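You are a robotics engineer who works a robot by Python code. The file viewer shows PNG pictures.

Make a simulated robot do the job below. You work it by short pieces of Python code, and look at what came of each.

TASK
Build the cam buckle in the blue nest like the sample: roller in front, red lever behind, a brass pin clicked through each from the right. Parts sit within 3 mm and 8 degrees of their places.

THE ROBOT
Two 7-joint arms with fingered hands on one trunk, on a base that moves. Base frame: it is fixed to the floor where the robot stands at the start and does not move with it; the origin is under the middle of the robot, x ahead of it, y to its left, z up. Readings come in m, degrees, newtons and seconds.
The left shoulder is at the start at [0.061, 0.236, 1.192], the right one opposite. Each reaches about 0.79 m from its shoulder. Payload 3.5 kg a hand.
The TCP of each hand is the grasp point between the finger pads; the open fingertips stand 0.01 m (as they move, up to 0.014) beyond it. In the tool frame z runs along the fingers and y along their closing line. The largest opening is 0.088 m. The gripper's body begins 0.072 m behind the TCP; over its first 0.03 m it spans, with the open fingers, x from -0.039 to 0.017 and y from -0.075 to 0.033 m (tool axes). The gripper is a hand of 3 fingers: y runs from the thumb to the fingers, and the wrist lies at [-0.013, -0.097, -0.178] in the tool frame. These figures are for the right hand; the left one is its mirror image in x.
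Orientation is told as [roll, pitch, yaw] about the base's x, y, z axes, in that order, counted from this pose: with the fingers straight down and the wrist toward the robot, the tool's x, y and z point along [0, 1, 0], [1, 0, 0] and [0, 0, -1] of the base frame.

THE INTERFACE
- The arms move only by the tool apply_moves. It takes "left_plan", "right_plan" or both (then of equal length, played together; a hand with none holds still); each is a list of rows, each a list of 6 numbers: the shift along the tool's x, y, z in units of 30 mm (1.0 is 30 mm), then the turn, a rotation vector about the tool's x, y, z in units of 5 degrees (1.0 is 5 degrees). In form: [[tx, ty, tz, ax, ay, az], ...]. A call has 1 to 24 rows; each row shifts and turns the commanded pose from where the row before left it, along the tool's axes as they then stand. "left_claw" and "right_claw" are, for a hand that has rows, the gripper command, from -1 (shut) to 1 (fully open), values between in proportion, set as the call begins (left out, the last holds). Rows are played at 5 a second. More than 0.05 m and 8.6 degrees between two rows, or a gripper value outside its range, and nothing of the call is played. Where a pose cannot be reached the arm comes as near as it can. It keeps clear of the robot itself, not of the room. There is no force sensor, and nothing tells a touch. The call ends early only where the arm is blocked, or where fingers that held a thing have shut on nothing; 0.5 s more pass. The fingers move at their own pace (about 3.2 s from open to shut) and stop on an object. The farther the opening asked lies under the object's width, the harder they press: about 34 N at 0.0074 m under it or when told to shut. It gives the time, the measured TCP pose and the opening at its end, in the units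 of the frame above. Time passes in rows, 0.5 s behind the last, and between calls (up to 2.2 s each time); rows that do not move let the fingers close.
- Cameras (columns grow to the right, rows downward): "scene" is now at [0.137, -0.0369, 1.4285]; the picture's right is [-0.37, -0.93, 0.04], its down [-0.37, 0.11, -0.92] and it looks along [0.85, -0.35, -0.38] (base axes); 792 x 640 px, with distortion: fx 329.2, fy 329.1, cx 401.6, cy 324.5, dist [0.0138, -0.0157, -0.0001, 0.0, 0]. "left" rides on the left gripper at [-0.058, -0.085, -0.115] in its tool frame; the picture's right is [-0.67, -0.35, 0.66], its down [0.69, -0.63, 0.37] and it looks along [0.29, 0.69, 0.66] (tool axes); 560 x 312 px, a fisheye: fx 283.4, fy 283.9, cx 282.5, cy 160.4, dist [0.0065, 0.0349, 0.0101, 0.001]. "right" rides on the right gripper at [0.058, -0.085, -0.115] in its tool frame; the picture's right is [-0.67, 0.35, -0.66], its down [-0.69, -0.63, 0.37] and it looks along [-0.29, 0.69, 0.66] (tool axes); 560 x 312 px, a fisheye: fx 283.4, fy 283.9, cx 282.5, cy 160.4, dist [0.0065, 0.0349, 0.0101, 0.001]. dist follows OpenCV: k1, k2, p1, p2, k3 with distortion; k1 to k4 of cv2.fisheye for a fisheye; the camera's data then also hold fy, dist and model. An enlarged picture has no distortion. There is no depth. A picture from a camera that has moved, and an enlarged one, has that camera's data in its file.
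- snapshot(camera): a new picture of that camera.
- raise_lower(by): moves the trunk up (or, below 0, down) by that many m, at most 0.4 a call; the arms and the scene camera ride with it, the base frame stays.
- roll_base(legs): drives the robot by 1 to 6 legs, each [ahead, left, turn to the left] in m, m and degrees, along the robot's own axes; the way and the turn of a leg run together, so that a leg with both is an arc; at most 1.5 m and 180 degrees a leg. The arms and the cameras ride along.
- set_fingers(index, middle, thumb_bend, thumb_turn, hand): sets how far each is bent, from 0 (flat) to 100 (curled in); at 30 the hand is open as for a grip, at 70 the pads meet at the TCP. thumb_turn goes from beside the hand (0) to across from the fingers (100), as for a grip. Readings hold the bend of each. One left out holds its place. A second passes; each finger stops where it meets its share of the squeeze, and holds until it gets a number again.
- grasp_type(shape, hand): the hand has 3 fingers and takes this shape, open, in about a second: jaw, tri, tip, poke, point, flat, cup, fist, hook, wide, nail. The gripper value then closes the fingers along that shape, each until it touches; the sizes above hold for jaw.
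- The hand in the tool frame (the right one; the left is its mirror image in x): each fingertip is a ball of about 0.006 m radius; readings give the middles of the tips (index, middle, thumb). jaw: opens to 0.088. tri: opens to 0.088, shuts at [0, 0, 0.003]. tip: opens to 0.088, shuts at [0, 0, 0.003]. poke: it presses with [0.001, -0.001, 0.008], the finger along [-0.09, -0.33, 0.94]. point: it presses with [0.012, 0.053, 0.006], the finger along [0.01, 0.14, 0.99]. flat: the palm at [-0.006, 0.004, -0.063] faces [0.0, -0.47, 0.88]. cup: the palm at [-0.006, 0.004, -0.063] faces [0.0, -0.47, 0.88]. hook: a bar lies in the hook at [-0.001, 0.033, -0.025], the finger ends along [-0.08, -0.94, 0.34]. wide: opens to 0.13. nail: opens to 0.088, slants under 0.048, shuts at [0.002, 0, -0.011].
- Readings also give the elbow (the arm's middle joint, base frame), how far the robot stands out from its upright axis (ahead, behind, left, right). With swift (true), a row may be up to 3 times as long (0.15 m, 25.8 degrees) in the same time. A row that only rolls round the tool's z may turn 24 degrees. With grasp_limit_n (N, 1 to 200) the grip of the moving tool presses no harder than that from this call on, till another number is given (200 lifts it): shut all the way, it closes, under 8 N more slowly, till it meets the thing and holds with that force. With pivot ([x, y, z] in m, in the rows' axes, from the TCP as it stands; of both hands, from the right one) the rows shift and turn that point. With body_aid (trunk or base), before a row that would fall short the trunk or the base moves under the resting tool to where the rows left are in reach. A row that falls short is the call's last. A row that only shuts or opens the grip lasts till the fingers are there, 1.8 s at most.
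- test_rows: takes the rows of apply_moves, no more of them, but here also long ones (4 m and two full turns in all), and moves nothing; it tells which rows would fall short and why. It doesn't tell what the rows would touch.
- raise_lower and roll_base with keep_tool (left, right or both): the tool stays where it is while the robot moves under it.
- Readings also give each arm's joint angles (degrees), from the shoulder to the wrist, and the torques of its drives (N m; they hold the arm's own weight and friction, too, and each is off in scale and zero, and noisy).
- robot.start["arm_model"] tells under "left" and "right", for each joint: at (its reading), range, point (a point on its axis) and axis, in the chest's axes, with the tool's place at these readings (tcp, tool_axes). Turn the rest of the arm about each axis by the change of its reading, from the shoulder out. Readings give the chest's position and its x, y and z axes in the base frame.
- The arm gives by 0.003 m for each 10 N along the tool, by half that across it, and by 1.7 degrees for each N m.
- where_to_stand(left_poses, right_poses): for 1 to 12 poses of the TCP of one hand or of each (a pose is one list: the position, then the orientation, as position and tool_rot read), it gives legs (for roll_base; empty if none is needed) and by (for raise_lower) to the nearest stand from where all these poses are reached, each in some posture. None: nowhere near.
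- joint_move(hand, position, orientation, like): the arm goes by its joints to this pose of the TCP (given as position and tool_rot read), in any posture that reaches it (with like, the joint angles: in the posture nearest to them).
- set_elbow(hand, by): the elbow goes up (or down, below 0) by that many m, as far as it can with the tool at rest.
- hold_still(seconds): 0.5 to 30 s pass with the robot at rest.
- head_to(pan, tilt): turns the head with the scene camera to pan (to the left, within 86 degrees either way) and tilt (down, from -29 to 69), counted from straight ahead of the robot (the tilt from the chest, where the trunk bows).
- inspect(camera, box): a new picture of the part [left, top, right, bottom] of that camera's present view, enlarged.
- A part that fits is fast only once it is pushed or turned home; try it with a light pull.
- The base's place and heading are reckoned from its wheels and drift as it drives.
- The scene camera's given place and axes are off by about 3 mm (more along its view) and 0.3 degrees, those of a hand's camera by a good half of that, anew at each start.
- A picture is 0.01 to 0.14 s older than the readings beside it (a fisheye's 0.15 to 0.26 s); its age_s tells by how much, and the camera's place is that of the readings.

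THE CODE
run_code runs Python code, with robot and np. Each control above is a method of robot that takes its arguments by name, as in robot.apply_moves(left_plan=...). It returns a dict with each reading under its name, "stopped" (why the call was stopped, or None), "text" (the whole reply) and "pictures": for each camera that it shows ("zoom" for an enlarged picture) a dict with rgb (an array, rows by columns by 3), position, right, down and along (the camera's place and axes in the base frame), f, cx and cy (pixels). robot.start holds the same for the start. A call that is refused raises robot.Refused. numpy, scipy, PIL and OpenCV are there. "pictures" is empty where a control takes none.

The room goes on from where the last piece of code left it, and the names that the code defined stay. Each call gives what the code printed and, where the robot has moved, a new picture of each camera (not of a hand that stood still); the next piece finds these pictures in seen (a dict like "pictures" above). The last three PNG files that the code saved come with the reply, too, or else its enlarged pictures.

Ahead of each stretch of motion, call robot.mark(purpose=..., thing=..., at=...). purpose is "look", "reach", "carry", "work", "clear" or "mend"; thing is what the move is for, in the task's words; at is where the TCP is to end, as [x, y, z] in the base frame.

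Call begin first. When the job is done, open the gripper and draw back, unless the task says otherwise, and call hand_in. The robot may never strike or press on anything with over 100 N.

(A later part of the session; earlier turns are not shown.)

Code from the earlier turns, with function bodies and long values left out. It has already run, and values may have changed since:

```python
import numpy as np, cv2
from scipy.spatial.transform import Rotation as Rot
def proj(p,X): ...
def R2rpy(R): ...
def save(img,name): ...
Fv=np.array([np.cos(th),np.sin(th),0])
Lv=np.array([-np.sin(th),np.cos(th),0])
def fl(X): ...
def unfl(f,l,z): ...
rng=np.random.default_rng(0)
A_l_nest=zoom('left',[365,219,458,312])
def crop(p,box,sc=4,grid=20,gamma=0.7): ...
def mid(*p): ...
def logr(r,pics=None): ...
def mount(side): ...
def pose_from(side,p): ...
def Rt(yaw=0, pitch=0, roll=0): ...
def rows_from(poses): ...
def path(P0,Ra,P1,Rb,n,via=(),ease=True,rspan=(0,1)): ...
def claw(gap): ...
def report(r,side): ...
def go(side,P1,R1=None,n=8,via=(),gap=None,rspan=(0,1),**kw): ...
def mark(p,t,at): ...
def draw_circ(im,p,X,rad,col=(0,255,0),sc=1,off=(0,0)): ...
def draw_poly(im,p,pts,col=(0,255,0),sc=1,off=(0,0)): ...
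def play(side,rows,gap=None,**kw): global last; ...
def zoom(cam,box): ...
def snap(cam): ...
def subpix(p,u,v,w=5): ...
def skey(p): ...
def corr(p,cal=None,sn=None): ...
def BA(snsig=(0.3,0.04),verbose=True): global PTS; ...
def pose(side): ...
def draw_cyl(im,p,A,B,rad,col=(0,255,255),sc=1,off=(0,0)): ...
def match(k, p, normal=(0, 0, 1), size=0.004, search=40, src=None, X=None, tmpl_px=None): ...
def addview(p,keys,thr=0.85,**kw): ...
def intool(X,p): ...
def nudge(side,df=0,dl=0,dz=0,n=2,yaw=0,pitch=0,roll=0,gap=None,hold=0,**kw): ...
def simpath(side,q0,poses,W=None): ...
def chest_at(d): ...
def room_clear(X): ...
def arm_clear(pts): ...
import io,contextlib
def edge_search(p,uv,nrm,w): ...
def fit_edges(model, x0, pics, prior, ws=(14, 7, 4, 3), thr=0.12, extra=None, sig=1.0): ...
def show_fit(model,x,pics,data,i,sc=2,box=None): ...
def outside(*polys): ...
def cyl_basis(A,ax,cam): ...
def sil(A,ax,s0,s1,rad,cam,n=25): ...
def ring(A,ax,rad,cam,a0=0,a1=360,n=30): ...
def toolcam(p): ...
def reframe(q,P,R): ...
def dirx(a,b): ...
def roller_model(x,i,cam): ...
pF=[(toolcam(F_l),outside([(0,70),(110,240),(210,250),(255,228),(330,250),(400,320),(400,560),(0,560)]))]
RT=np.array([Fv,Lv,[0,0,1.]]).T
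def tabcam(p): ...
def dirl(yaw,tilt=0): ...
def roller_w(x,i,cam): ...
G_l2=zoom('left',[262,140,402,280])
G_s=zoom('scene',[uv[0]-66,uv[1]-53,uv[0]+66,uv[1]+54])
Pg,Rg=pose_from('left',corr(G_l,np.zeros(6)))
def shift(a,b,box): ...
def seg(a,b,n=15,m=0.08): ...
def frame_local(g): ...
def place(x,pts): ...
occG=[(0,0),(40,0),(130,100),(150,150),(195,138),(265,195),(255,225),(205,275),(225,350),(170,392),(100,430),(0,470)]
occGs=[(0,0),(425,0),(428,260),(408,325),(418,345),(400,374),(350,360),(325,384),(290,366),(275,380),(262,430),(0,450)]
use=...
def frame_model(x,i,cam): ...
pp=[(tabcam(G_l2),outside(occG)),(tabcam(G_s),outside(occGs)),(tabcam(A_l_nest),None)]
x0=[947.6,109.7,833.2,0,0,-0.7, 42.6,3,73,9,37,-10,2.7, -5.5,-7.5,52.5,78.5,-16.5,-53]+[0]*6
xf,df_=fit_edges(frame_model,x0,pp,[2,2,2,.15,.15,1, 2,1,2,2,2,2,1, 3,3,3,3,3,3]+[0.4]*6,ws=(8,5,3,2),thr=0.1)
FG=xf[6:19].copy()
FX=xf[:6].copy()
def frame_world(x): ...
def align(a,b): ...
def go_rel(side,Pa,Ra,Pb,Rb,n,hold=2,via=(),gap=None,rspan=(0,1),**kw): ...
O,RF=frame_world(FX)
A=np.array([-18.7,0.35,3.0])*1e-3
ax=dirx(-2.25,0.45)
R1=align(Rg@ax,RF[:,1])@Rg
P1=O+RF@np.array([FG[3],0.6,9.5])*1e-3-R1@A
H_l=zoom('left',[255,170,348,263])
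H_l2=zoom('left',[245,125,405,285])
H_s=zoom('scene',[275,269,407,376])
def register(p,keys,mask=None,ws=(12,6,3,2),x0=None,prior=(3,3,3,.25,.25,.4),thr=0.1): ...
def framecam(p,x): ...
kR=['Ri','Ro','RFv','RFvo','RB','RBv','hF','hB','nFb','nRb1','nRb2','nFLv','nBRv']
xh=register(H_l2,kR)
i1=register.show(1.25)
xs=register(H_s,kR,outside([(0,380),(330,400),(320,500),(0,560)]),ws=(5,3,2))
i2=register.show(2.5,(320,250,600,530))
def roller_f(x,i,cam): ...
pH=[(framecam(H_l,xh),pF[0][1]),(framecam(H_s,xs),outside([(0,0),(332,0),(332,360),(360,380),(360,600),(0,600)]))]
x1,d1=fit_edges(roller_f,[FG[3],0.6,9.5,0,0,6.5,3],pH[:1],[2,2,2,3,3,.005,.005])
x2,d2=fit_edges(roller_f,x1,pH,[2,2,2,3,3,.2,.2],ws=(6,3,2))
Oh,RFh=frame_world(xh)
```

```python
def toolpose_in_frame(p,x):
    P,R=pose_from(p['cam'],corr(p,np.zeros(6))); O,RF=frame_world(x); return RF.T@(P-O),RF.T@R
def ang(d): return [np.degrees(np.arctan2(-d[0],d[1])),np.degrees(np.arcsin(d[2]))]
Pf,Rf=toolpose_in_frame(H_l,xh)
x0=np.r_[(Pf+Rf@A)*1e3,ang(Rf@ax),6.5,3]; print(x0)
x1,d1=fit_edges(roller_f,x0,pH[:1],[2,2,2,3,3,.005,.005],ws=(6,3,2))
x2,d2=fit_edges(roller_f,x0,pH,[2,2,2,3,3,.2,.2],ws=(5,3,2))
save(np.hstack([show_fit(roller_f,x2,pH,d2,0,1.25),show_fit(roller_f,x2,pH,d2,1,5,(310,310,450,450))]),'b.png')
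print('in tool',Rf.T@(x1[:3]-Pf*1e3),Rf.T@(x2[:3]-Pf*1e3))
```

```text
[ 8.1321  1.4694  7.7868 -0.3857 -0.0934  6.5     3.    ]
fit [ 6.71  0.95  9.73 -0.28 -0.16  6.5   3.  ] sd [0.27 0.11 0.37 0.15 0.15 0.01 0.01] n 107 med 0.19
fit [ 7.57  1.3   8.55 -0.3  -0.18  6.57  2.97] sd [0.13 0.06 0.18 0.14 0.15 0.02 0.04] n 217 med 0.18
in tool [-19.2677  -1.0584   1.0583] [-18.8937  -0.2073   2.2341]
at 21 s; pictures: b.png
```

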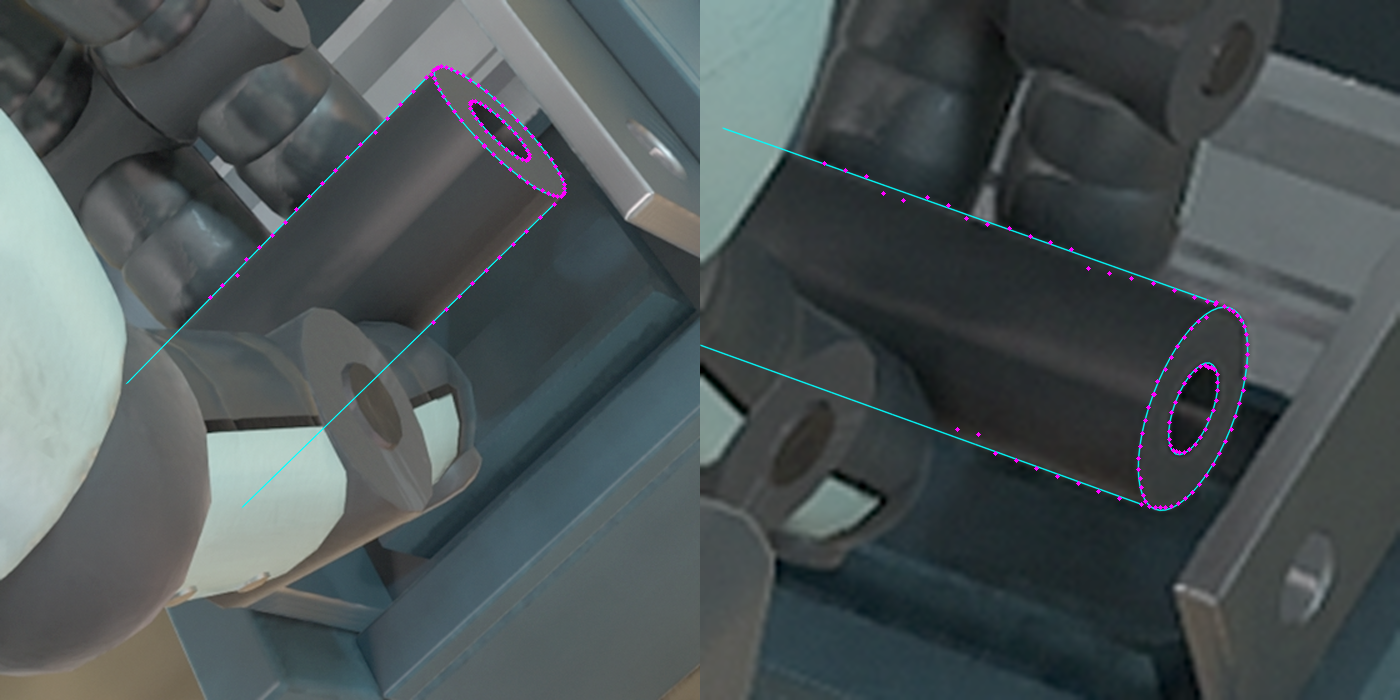

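```python
A=Rf.T@(x2[:3]*1e-3-Pf); ax=Rf.T@dirl(x2[3],x2[4])
def measure_roller(occ_h=(),occ_s=(),n=''):
    global A,ax,xh,xs,x2,Pf,Rf,I_l,I_l2,I_s
    I_l=zoom('left',[255,170,348,263]); I_l2=zoom('left',[232,112,402,282]); I_s=zoom('scene',[275,269,407,376])
    xh=register(I_l2,kR,x0=xh); i1=register.show(1.25)
    xs=register(I_s,kR,outside([(0,380),(345,400),(345,560),(0,560)]),ws=(5,3,2))
    Pf,Rf=toolpose_in_frame(I_l,xh); x0=np.r_[(Pf+Rf@A)*1e3,ang(Rf@ax),6.57,2.97]; print('rigid',x0.round(2))
    ch,cs=framecam(I_l,xh),framecam(I_s,xs)
    def wallpoly(c_): return cv2.convexHull(proj(c_,np.array([[u,l,v] for u in(-.3,73) for l in(.3,-3) for v in(.2,-20)])*1e-3).astype(np.float32))[:,0]
    uvT=proj(cs,Pf+Rf@np.array([0,-0.011,0.002]))[0]
    pH=[(ch,outside([(0,70),(110,240),(210,250),(255,228),(330,250),(400,320),(400,560),(0,560)],wallpoly(ch))),(cs,outside([(0,0),(uvT[0]+5,0),(uvT[0]+5,uvT[1]-30),(uvT[0]+30,uvT[1]-15),(uvT[0]+30,640),(0,640)],wallpoly(cs)))]
    x2,d2=fit_edges(roller_f,x0,pH,[.7,.7,.7,2,2,.01,.05],ws=(6,3,2))
    save(np.hstack([show_fit(roller_f,x2,pH,d2,0,1.25),show_fit(roller_f,x2,pH,d2,1,5,(320,335,460,475))]),'b.png'); save(i1,'a.png')
mark('carry','roller',unfl(0.957,0.128,0.844))
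nudge('left',df=1.2,dl=-0.7,dz=-1.2,n=2,hold=2,yaw=0.3)
measure_roller()
```

```text
t 22.1 stopped None | pose [0.9582 0.1281 0.8433] [ 0.49  0.22 -2.57] | read [0.9585 0.1282 0.8441] [0.3, 0.2, -29.5]
  gap 0.0101 bend [66.0, 67.0, 65.0, 100.0] tips [[-0.0049, 0.0111, 0.003], [0.0094, 0.01, 0.0023], [-0.0009, -0.0107, 0.0019]]
  q [29.7, 27.9, -18.3, 115.3, 59.2, -104.0, 49.5] tau [7.92, 3.05, 1.96, 5.13, 0.25, -0.14, -0.03] elbow [0.6161 0.2238 0.896 ] chest [0.4169, -0.4066, 1.1424]
fit [947.18 108.88 834.04   0.14  -0.34  -0.4 ] sd [0.15 0.06 0.22 0.07 0.15 0.04] n 202 med 0.18
fit [948.1  109.86 832.6    0.03   0.11  -0.35] sd [0.5  0.43 0.91 0.13 0.18 0.08] n 183 med 0.26
rigid [10.04  0.47  6.77  0.17 -0.18  6.57  2.97]
fit [11.83  0.98  4.88  3.34  2.16  6.57  2.92] sd [0.17 0.09 0.25 0.27 0.31 0.01 0.1 ] n 189 med 0.57
at 22 s; pictures: scene, b.png, a.png
```

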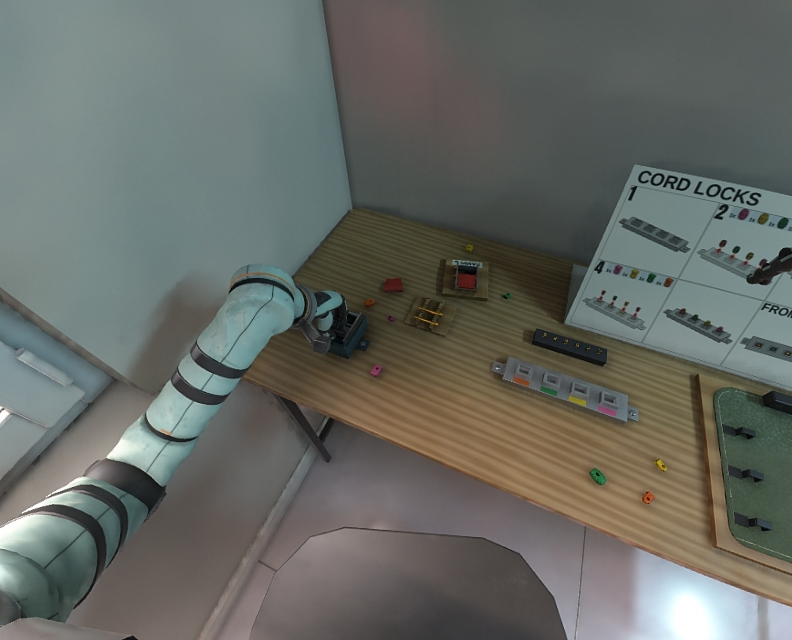

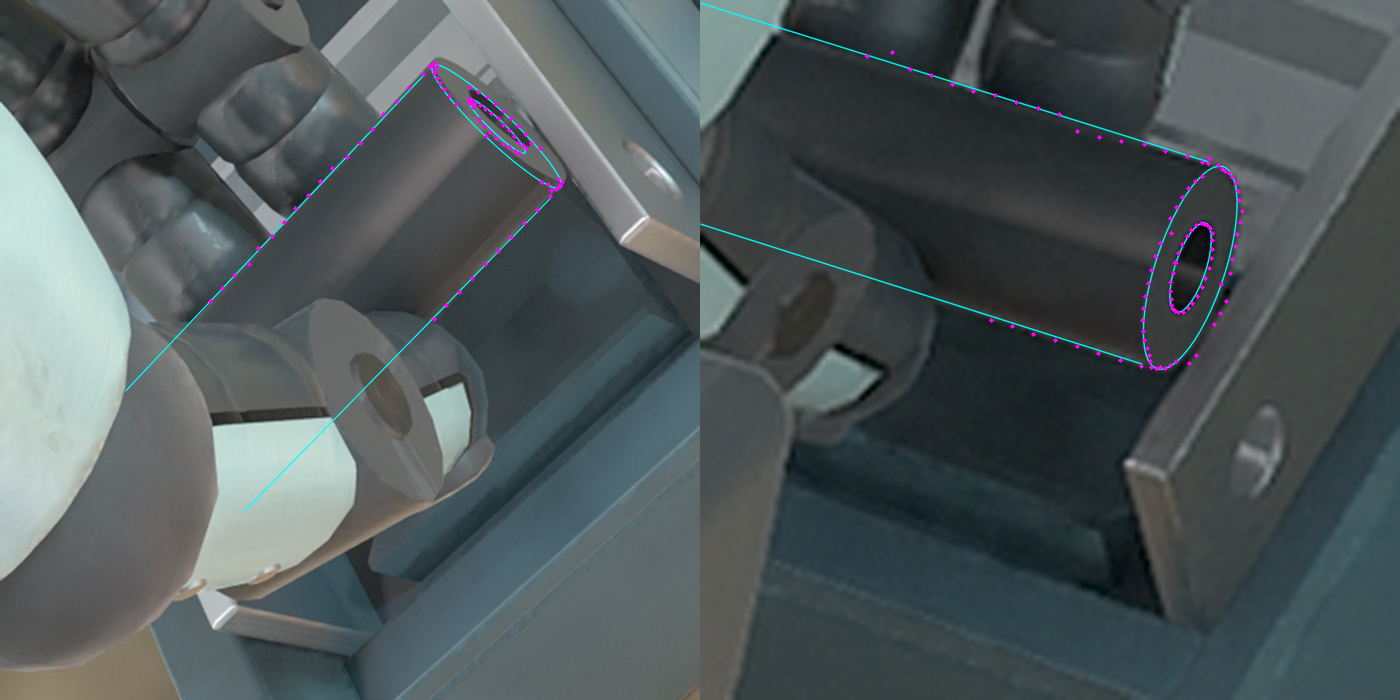

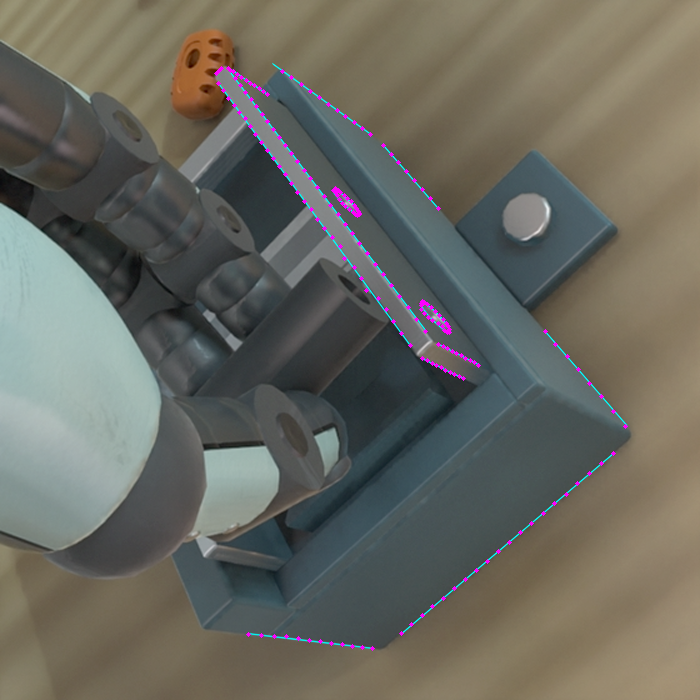

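```python
def score(model,x,pics):
    s_=0
    for i,(p,mk) in enumerate(pics):
        U=[proj(p,l) for l in model(x,i,p['position'])]; Tn=np.vstack([np.gradient(u,axis=0) for u in U]); U=np.vstack(U)
        Tn/=np.linalg.norm(Tn,axis=1)[:,None]+1e-12; N=np.stack([-Tn[:,1],Tn[:,0]],1); H,W=p['rgb'].shape[:2]
        E,st=edge_search(p,U,N,2); ok=(U[:,0]>4)&(U[:,0]<W-5)&(U[:,1]>4)&(U[:,1]<H-5)
        if mk is not None: ok&=mk(U)
        s_+=(np.minimum(st,0.6)*np.exp(-((E-U)**2).sum(1)/0.5))[ok].sum()
    return s_
def multifit(model,x0,pics,prior,jit,n=12,ws=(6,3,2),thr=0.12):
    best=None; x0=np.array(x0,float); prior=np.array(prior,float)
    for k in range(n):
        xs_=x0+(rng.normal(size=len(x0))*jit if k else 0)
        with contextlib.redirect_stdout(io.StringIO()):
            x,d=fit_edges(model,xs_,pics,prior*1e3,ws=ws,thr=thr,extra=lambda x:(x-x0)/prior)
        sc=score(model,x,pics)
        if best is None or sc>best[0]: best=(sc,x,d)
    print('best',round(best[0],1),best[1].round(2)); return best[1],best[2]
def wallpoly(c_,ls=(.3,-3)): return cv2.convexHull(proj(c_,np.array([[u,l,v] for u in(-.3,73) for l in ls for v in(.2,-20)])*1e-3).astype(np.float32))[:,0]
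def measure_roller(new=True):
    global A,ax,xh,xs,x2,Pf,Rf,I_l,I_l2,I_s
    if new:
        I_l=zoom('left',[255,170,348,263]); I_l2=zoom('left',[232,112,402,282]); I_s=zoom('scene',[275,269,407,376])
        xh=register(I_l2,kR,x0=xh); save(register.show(1.25),'a.png')
        xs=register(I_s,kR,outside([(0,380),(345,400),(345,560),(0,560)]),ws=(5,3,2))
    Pf,Rf=toolpose_in_frame(I_l,xh); x0=np.r_[(Pf+Rf@A)*1e3,ang(Rf@ax),6.57,2.97]; print('rigid',x0.round(2))
    ch,cs=framecam(I_l,xh),framecam(I_s,xs)
    uvT=proj(cs,Pf+Rf@np.array([0,-0.011,0.002]))[0]
    pH=[(ch,outside([(0,70),(110,240),(210,250),(255,228),(330,250),(400,320),(400,560),(0,560)],wallpoly(ch))),(cs,outside([(0,0),(uvT[0]+5,0),(uvT[0]+5,uvT[1]-30),(uvT[0]+30,uvT[1]-15),(uvT[0]+30,640),(0,640)],wallpoly(cs)))]
    x2,d2=multifit(roller_f,x0,pH,[.7,.7,.7,2,2,.01,.05],np.array([.5,.5,.3,1,.5,0,0]))
    save(np.hstack([show_fit(roller_f,x2,pH,d2,0,1.25),show_fit(roller_f,x2,pH,d2,1,5,(320,335,460,475))]),'b.png')
measure_roller(False)
```

```text
rigid [10.04  0.47  6.77  0.17 -0.18  6.57  2.97]
best 88.7 [10.53 -0.2   7.06  3.08  0.33  6.56  2.95]
at 22 s; pictures: b.png
```

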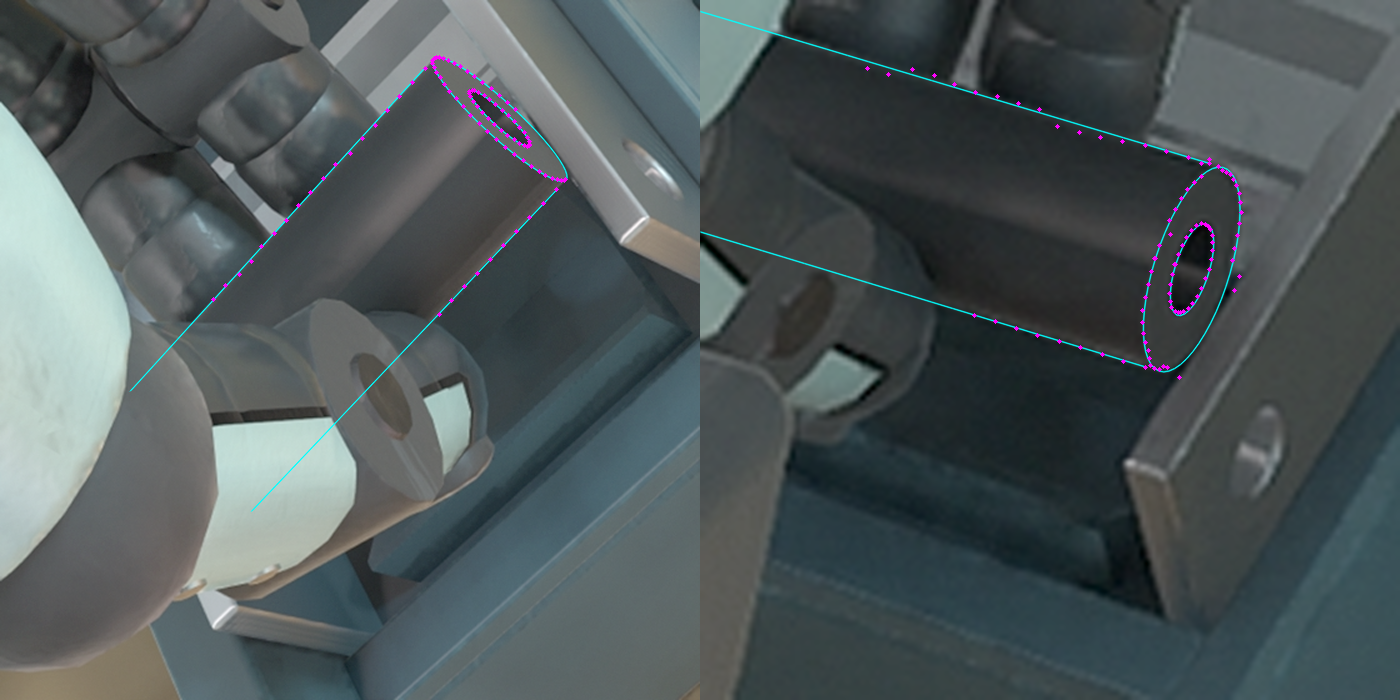

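```python
def obj_moves(side,pivot_tool,steps,hold=2,gap=None,**kw):
    # steps: (n, df, dl, dz [mm], yaw, pitch, roll [deg]) of a point that rides with the tool
    P,R=pose(side); poses=[(P,R)]; pv=np.array(pivot_tool,float)
    for n,df,dl,dz,yaw,pitch,roll in steps:
        P,R=poses[-1]; Q=P+R@pv; rv=np.radians(yaw*np.array([0,0,1.])+pitch*Lv+roll*Fv)
        for i in range(1,n+1):
            Ri=Rot.from_rotvec(rv*i/n).as_matrix()@R; poses.append((Q+unfl(df,dl,dz)*1e-3*i/n-Ri@pv,Ri))
    return play(side,rows_from(poses)+[[0.]*6]*hold,gap,**kw)
A=Rf.T@(x2[:3]*1e-3-Pf); ax=Rf.T@dirl(x2[3],x2[4])
mark('carry','roller',unfl(0.957,0.129,0.842))
obj_moves('left',A,[(2,-1.3,0.3,0.3,-2.5,0,-4.5),(1,0,0.9,0,0,0,0)])
measure_roller()
```

```text
t 23.1 stopped None | pose [0.9587 0.1304 0.8434] [-3.78  0.16 -5.36] | read [0.9597 0.1287 0.843 ] [-3.7, 0.1, -32.4]
  gap 0.009 bend [66.0, 67.0, 66.0, 100.0] tips [[-0.0049, 0.0111, 0.003], [0.0094, 0.01, 0.0023], [-0.0005, -0.0106, 0.0028]]
  q [29.2, 29.1, -15.9, 113.5, 64.5, -100.2, 44.9] tau [7.82, 3.19, 2.22, 4.99, 0.17, -0.07, -0.04] elbow [0.6142 0.231  0.8975] chest [0.4169, -0.4067, 1.1424]
fit [947.87 109.64 834.52   0.04  -0.33  -0.49] sd [0.14 0.04 0.22 0.07 0.17 0.04] n 202 med 0.18
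fit [947.99 110.17 832.79  -0.18   0.17  -0.54] sd [0.5  0.42 0.89 0.13 0.19 0.08] n 183 med 0.27
rigid [ 9.35  1.24  8.22  0.42 -3.84  6.57  2.97]
best 83.0 [ 9.61  1.49  7.51  0.34 -4.27  6.57  2.97]
at 23 s; pictures: scene, left, a.png, b.png
```

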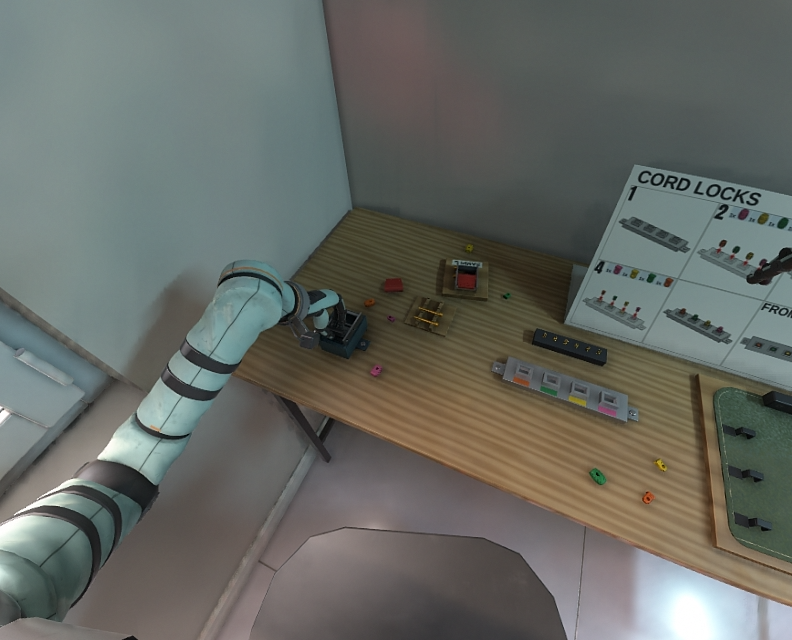

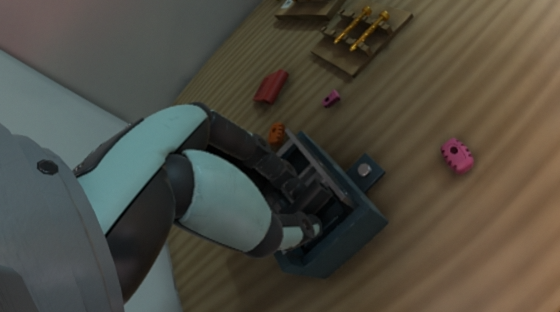

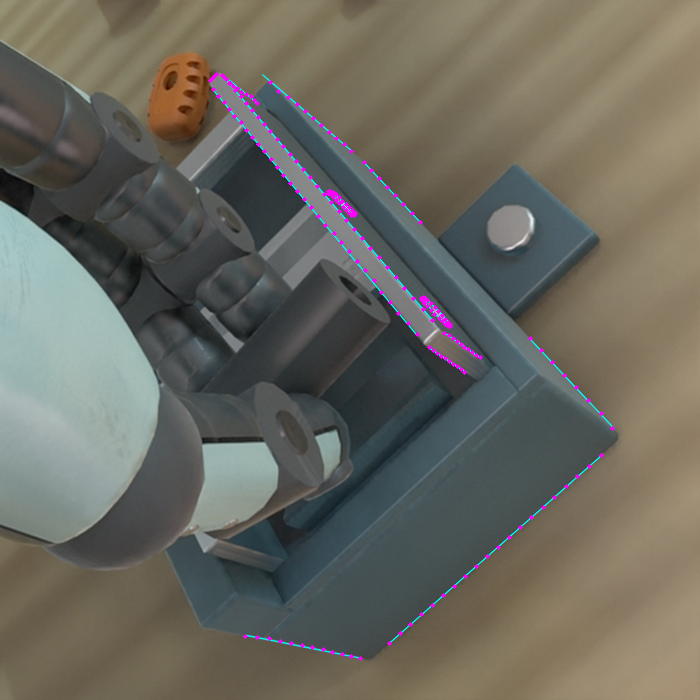

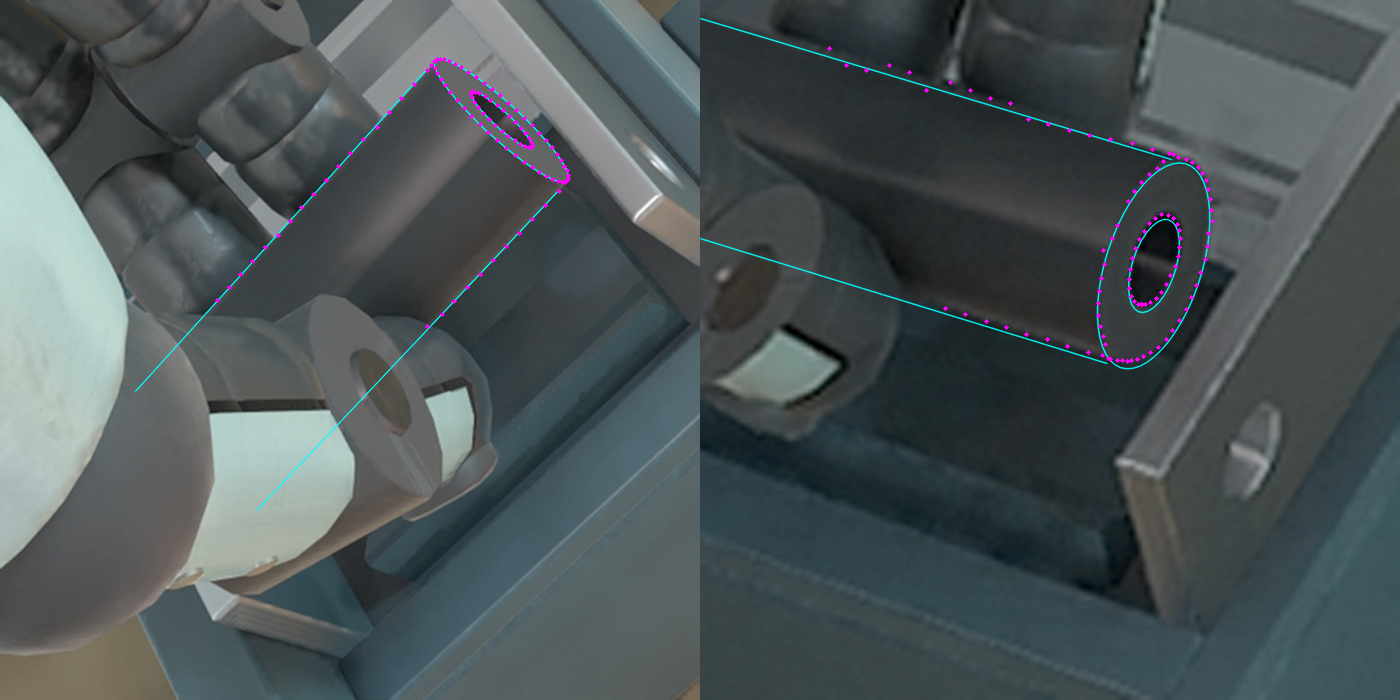

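```python
A=Rf.T@(x2[:3]*1e-3-Pf); ax=Rf.T@dirl(x2[3],x2[4])
mark('carry','roller',unfl(0.957,0.129,0.8275))
obj_moves('left',A+0.0409*ax,[(2,-0.3,-0.4,-0.8,0,0,4.1),(3,-0.3,-0.3,-6.0,0,0,0)])
measure_roller()
```

```text
t 24.6 stopped None | pose [0.9581 0.1283 0.8355] [ 0.15  0.19 -5.3 ] | read [0.9581 0.1288 0.8352] [0.1, 0.2, -32.2]
  gap 0.0085 bend [66.0, 67.0, 66.0, 100.0] tips [[-0.0053, 0.0098, 0.0029], [0.0094, 0.01, 0.0023], [-0.0005, -0.0106, 0.0028]]
  q [28.9, 28.7, -18.3, 114.2, 59.9, -100.5, 45.1] tau [7.29, 3.26, 2.07, 5.09, 0.27, -0.06, -0.06] elbow [0.6119 0.2288 0.8935] chest [0.4169, -0.4066, 1.1424]
fit [947.59 109.22 833.84  -0.13  -0.45  -0.64] sd [0.15 0.05 0.2  0.08 0.16 0.04] n 203 med 0.24
fit [947.98 110.14 832.69  -0.17   0.11  -0.55] sd [0.51 0.43 0.91 0.13 0.18 0.08] n 183 med 0.25
rigid [ 9.23  0.03 -1.1   0.51 -0.18  6.57  2.97]
best 43.8 [ 8.11  0.24 -0.22 -0.92  0.15  6.56  2.91]
at 25 s; pictures: scene, left, a.png, b.png
```

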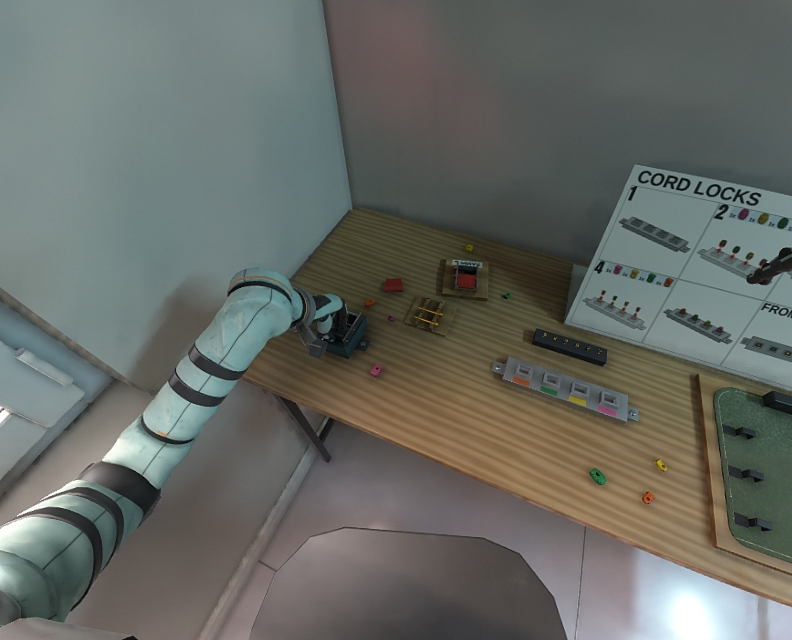

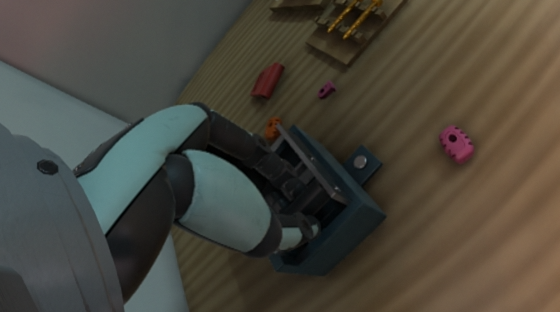

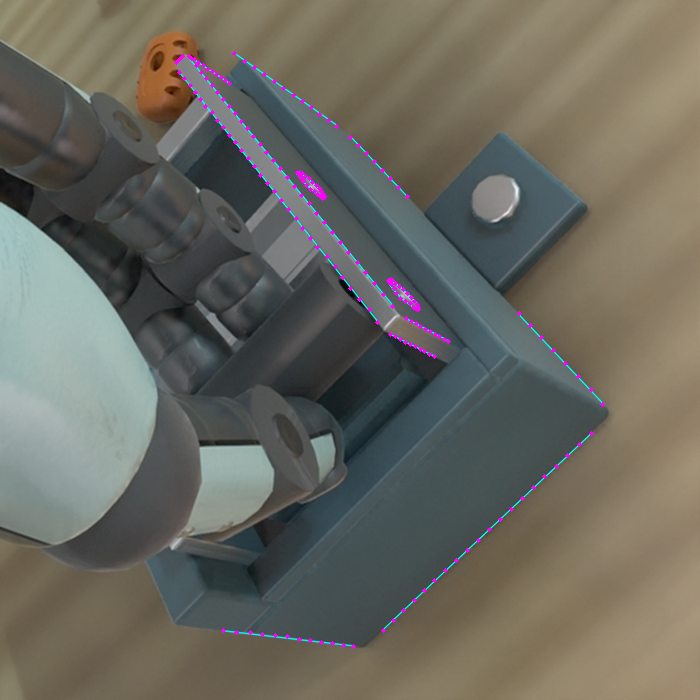

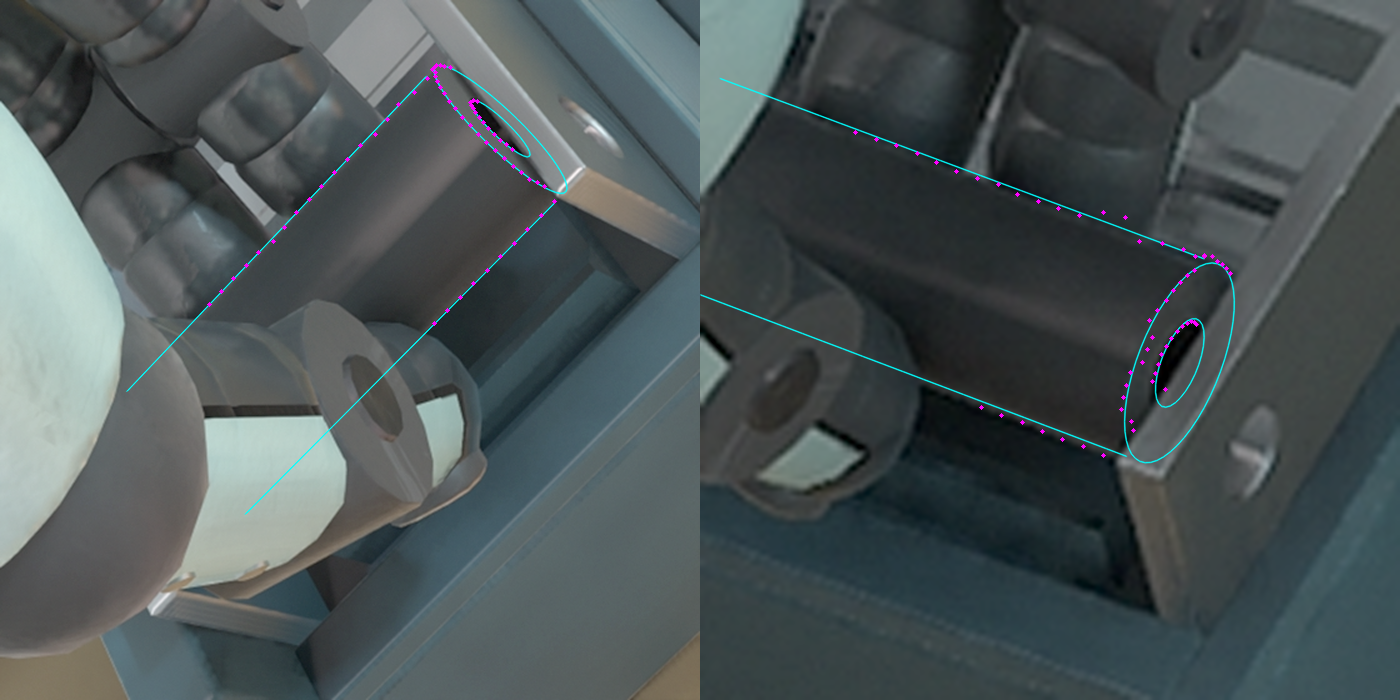

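```python
A=Rf.T@(x2[:3]*1e-3-Pf); ax=Rf.T@dirl(x2[3],x2[4])
nudge('left',df=0.3,dl=0.3,dz=-8.6,n=3,hold=1)
measure_roller()
```

```text
t 25.9 stopped None | pose [0.9578 0.1288 0.8281] [ 0.1   0.23 -5.32] | read [0.9584 0.1274 0.8279] [0.1, 0.2, -32.2]
  gap 0.0086 bend [66.0, 67.0, 66.0, 100.0] tips [[-0.0048, 0.01, 0.0033], [0.0094, 0.01, 0.0023], [0.0001, -0.0114, 0.0028]]
  q [28.3, 28.5, -18.7, 113.4, 58.7, -98.8, 44.0] tau [5.54, 3.05, 1.25, 4.19, 0.29, -0.13, -0.02] elbow [0.6104 0.2266 0.8954] chest [0.4152, -0.4056, 1.1432]
fit [947.56 110.04 834.28  -0.14  -0.34  -0.66] sd [0.14 0.05 0.18 0.08 0.15 0.04] n 203 med 0.28
fit [948.08 110.47 832.35  -0.19   0.07  -0.63] sd [0.52 0.44 0.94 0.14 0.18 0.08] n 183 med 0.26
rigid [ 7.85 -0.13 -7.96 -0.92  0.11  6.57  2.97]
best 26.4 [  9.71  -0.13 -10.59  -1.06   0.13   6.69   2.97]
at 26 s; pictures: scene, left, a.png, b.png
```

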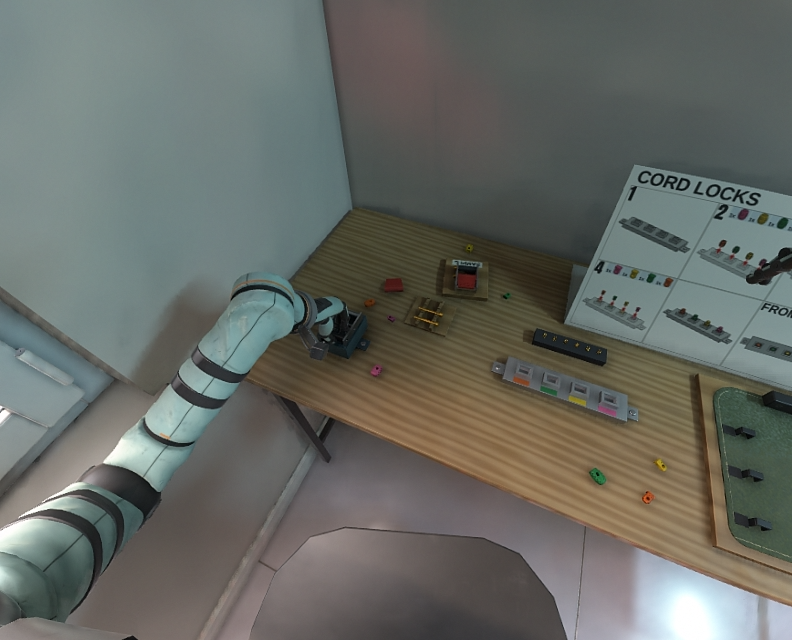

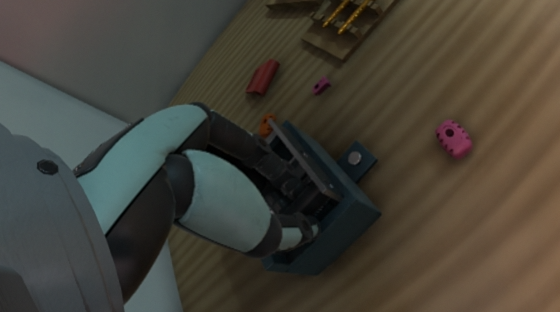

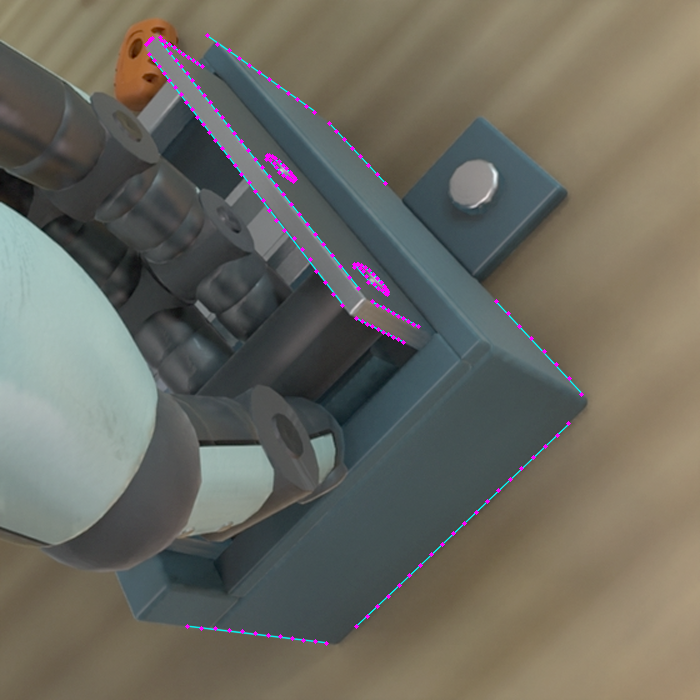

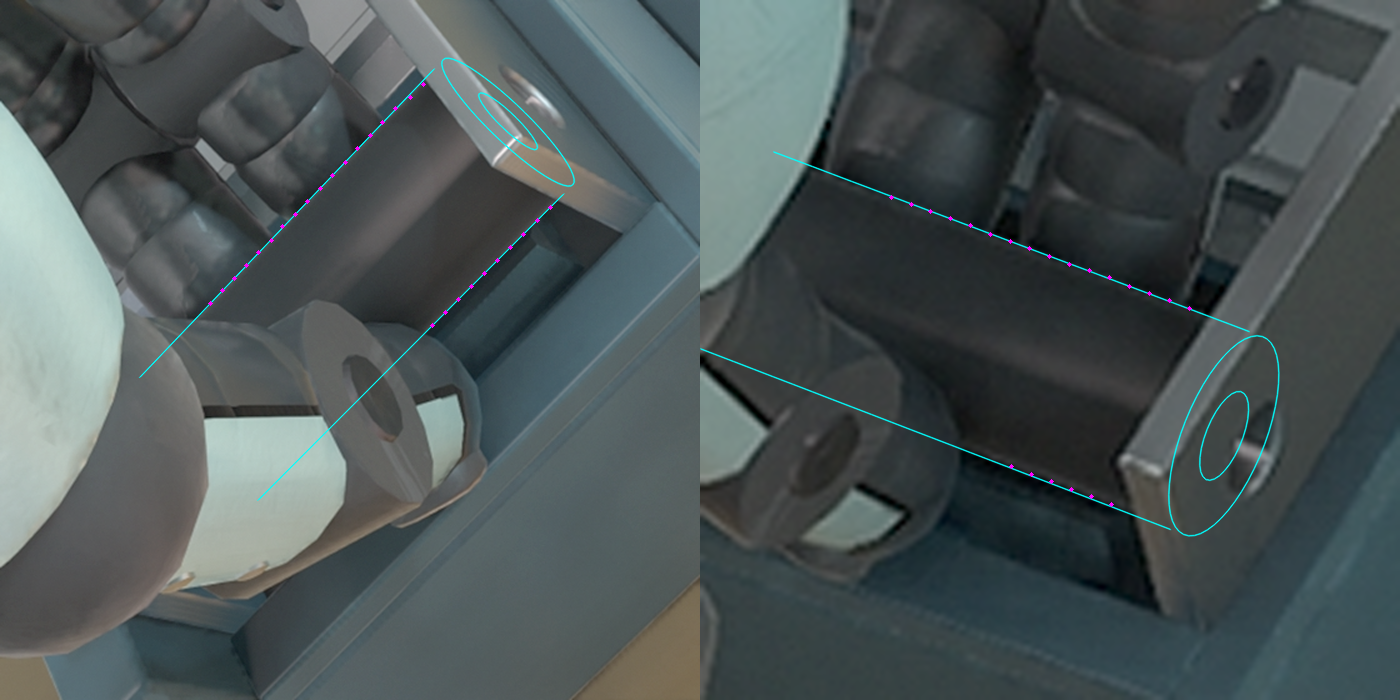

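```python
mark('clear','roller',unfl(0.958,0.129,0.862))
play('left',[[0.]*6],gap=0.019)
J_l=zoom('left',[255,170,348,263])
nudge('left',dz=34,n=4,hold=2)
K_l2=zoom('left',[250,130,410,290]); K_s=zoom('scene',[275,269,407,376]); K_l_lev=zoom('left',[240,45,336,141]); K_s2=zoom('scene',[330,235,462,342])
save(crop(J_l,(0,0,560,560),1.25,0),'a.png'); save(crop(K_l2,(0,0,560,560),2,0),'b.png'); save(crop(K_s,(255,220,595,550),3,20),'c.png')
```

```text
t 27.2 stopped None | pose [0.9575 0.1285 0.827 ] [ 0.19  0.1  -5.3 ] | read [0.9581 0.1271 0.8274] [0.1, 0.1, -32.2]
  gap 0.0178 bend [61.0, 62.0, 62.0, 100.0] tips [[-0.0054, 0.0151, 0.0038], [0.0098, 0.015, 0.0027], [-0.0001, -0.0169, 0.0029]]
  q [28.1, 28.5, -18.8, 113.5, 58.4, -98.6, 44.0] tau [5.94, 3.22, 1.83, 4.16, 0.17, -0.22, -0.11] elbow [0.6082 0.228  0.8934] chest [0.4153, -0.4058, 1.1431]
t 28.5 stopped None | pose [0.9582 0.1292 0.8595] [ 0.2   0.13 -5.22] | read [0.9581 0.1291 0.8605] [0.1, 0.2, -32.2]
  gap 0.018 bend [61.0, 61.0, 62.0, 100.0] tips [[-0.0036, 0.0152, 0.0035], [0.0088, 0.0154, 0.0029], [-0.0003, -0.0162, 0.0036]]
  q [31.2, 28.9, -16.8, 116.1, 64.2, -106.2, 48.5] tau [7.59, 2.84, 1.97, 4.63, 0.16, -0.08, -0.06] elbow [0.6238 0.2329 0.9012] chest [0.4163, -0.4051, 1.1414]
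at 29 s; pictures: scene, left, a.png, b.png, c.png
```

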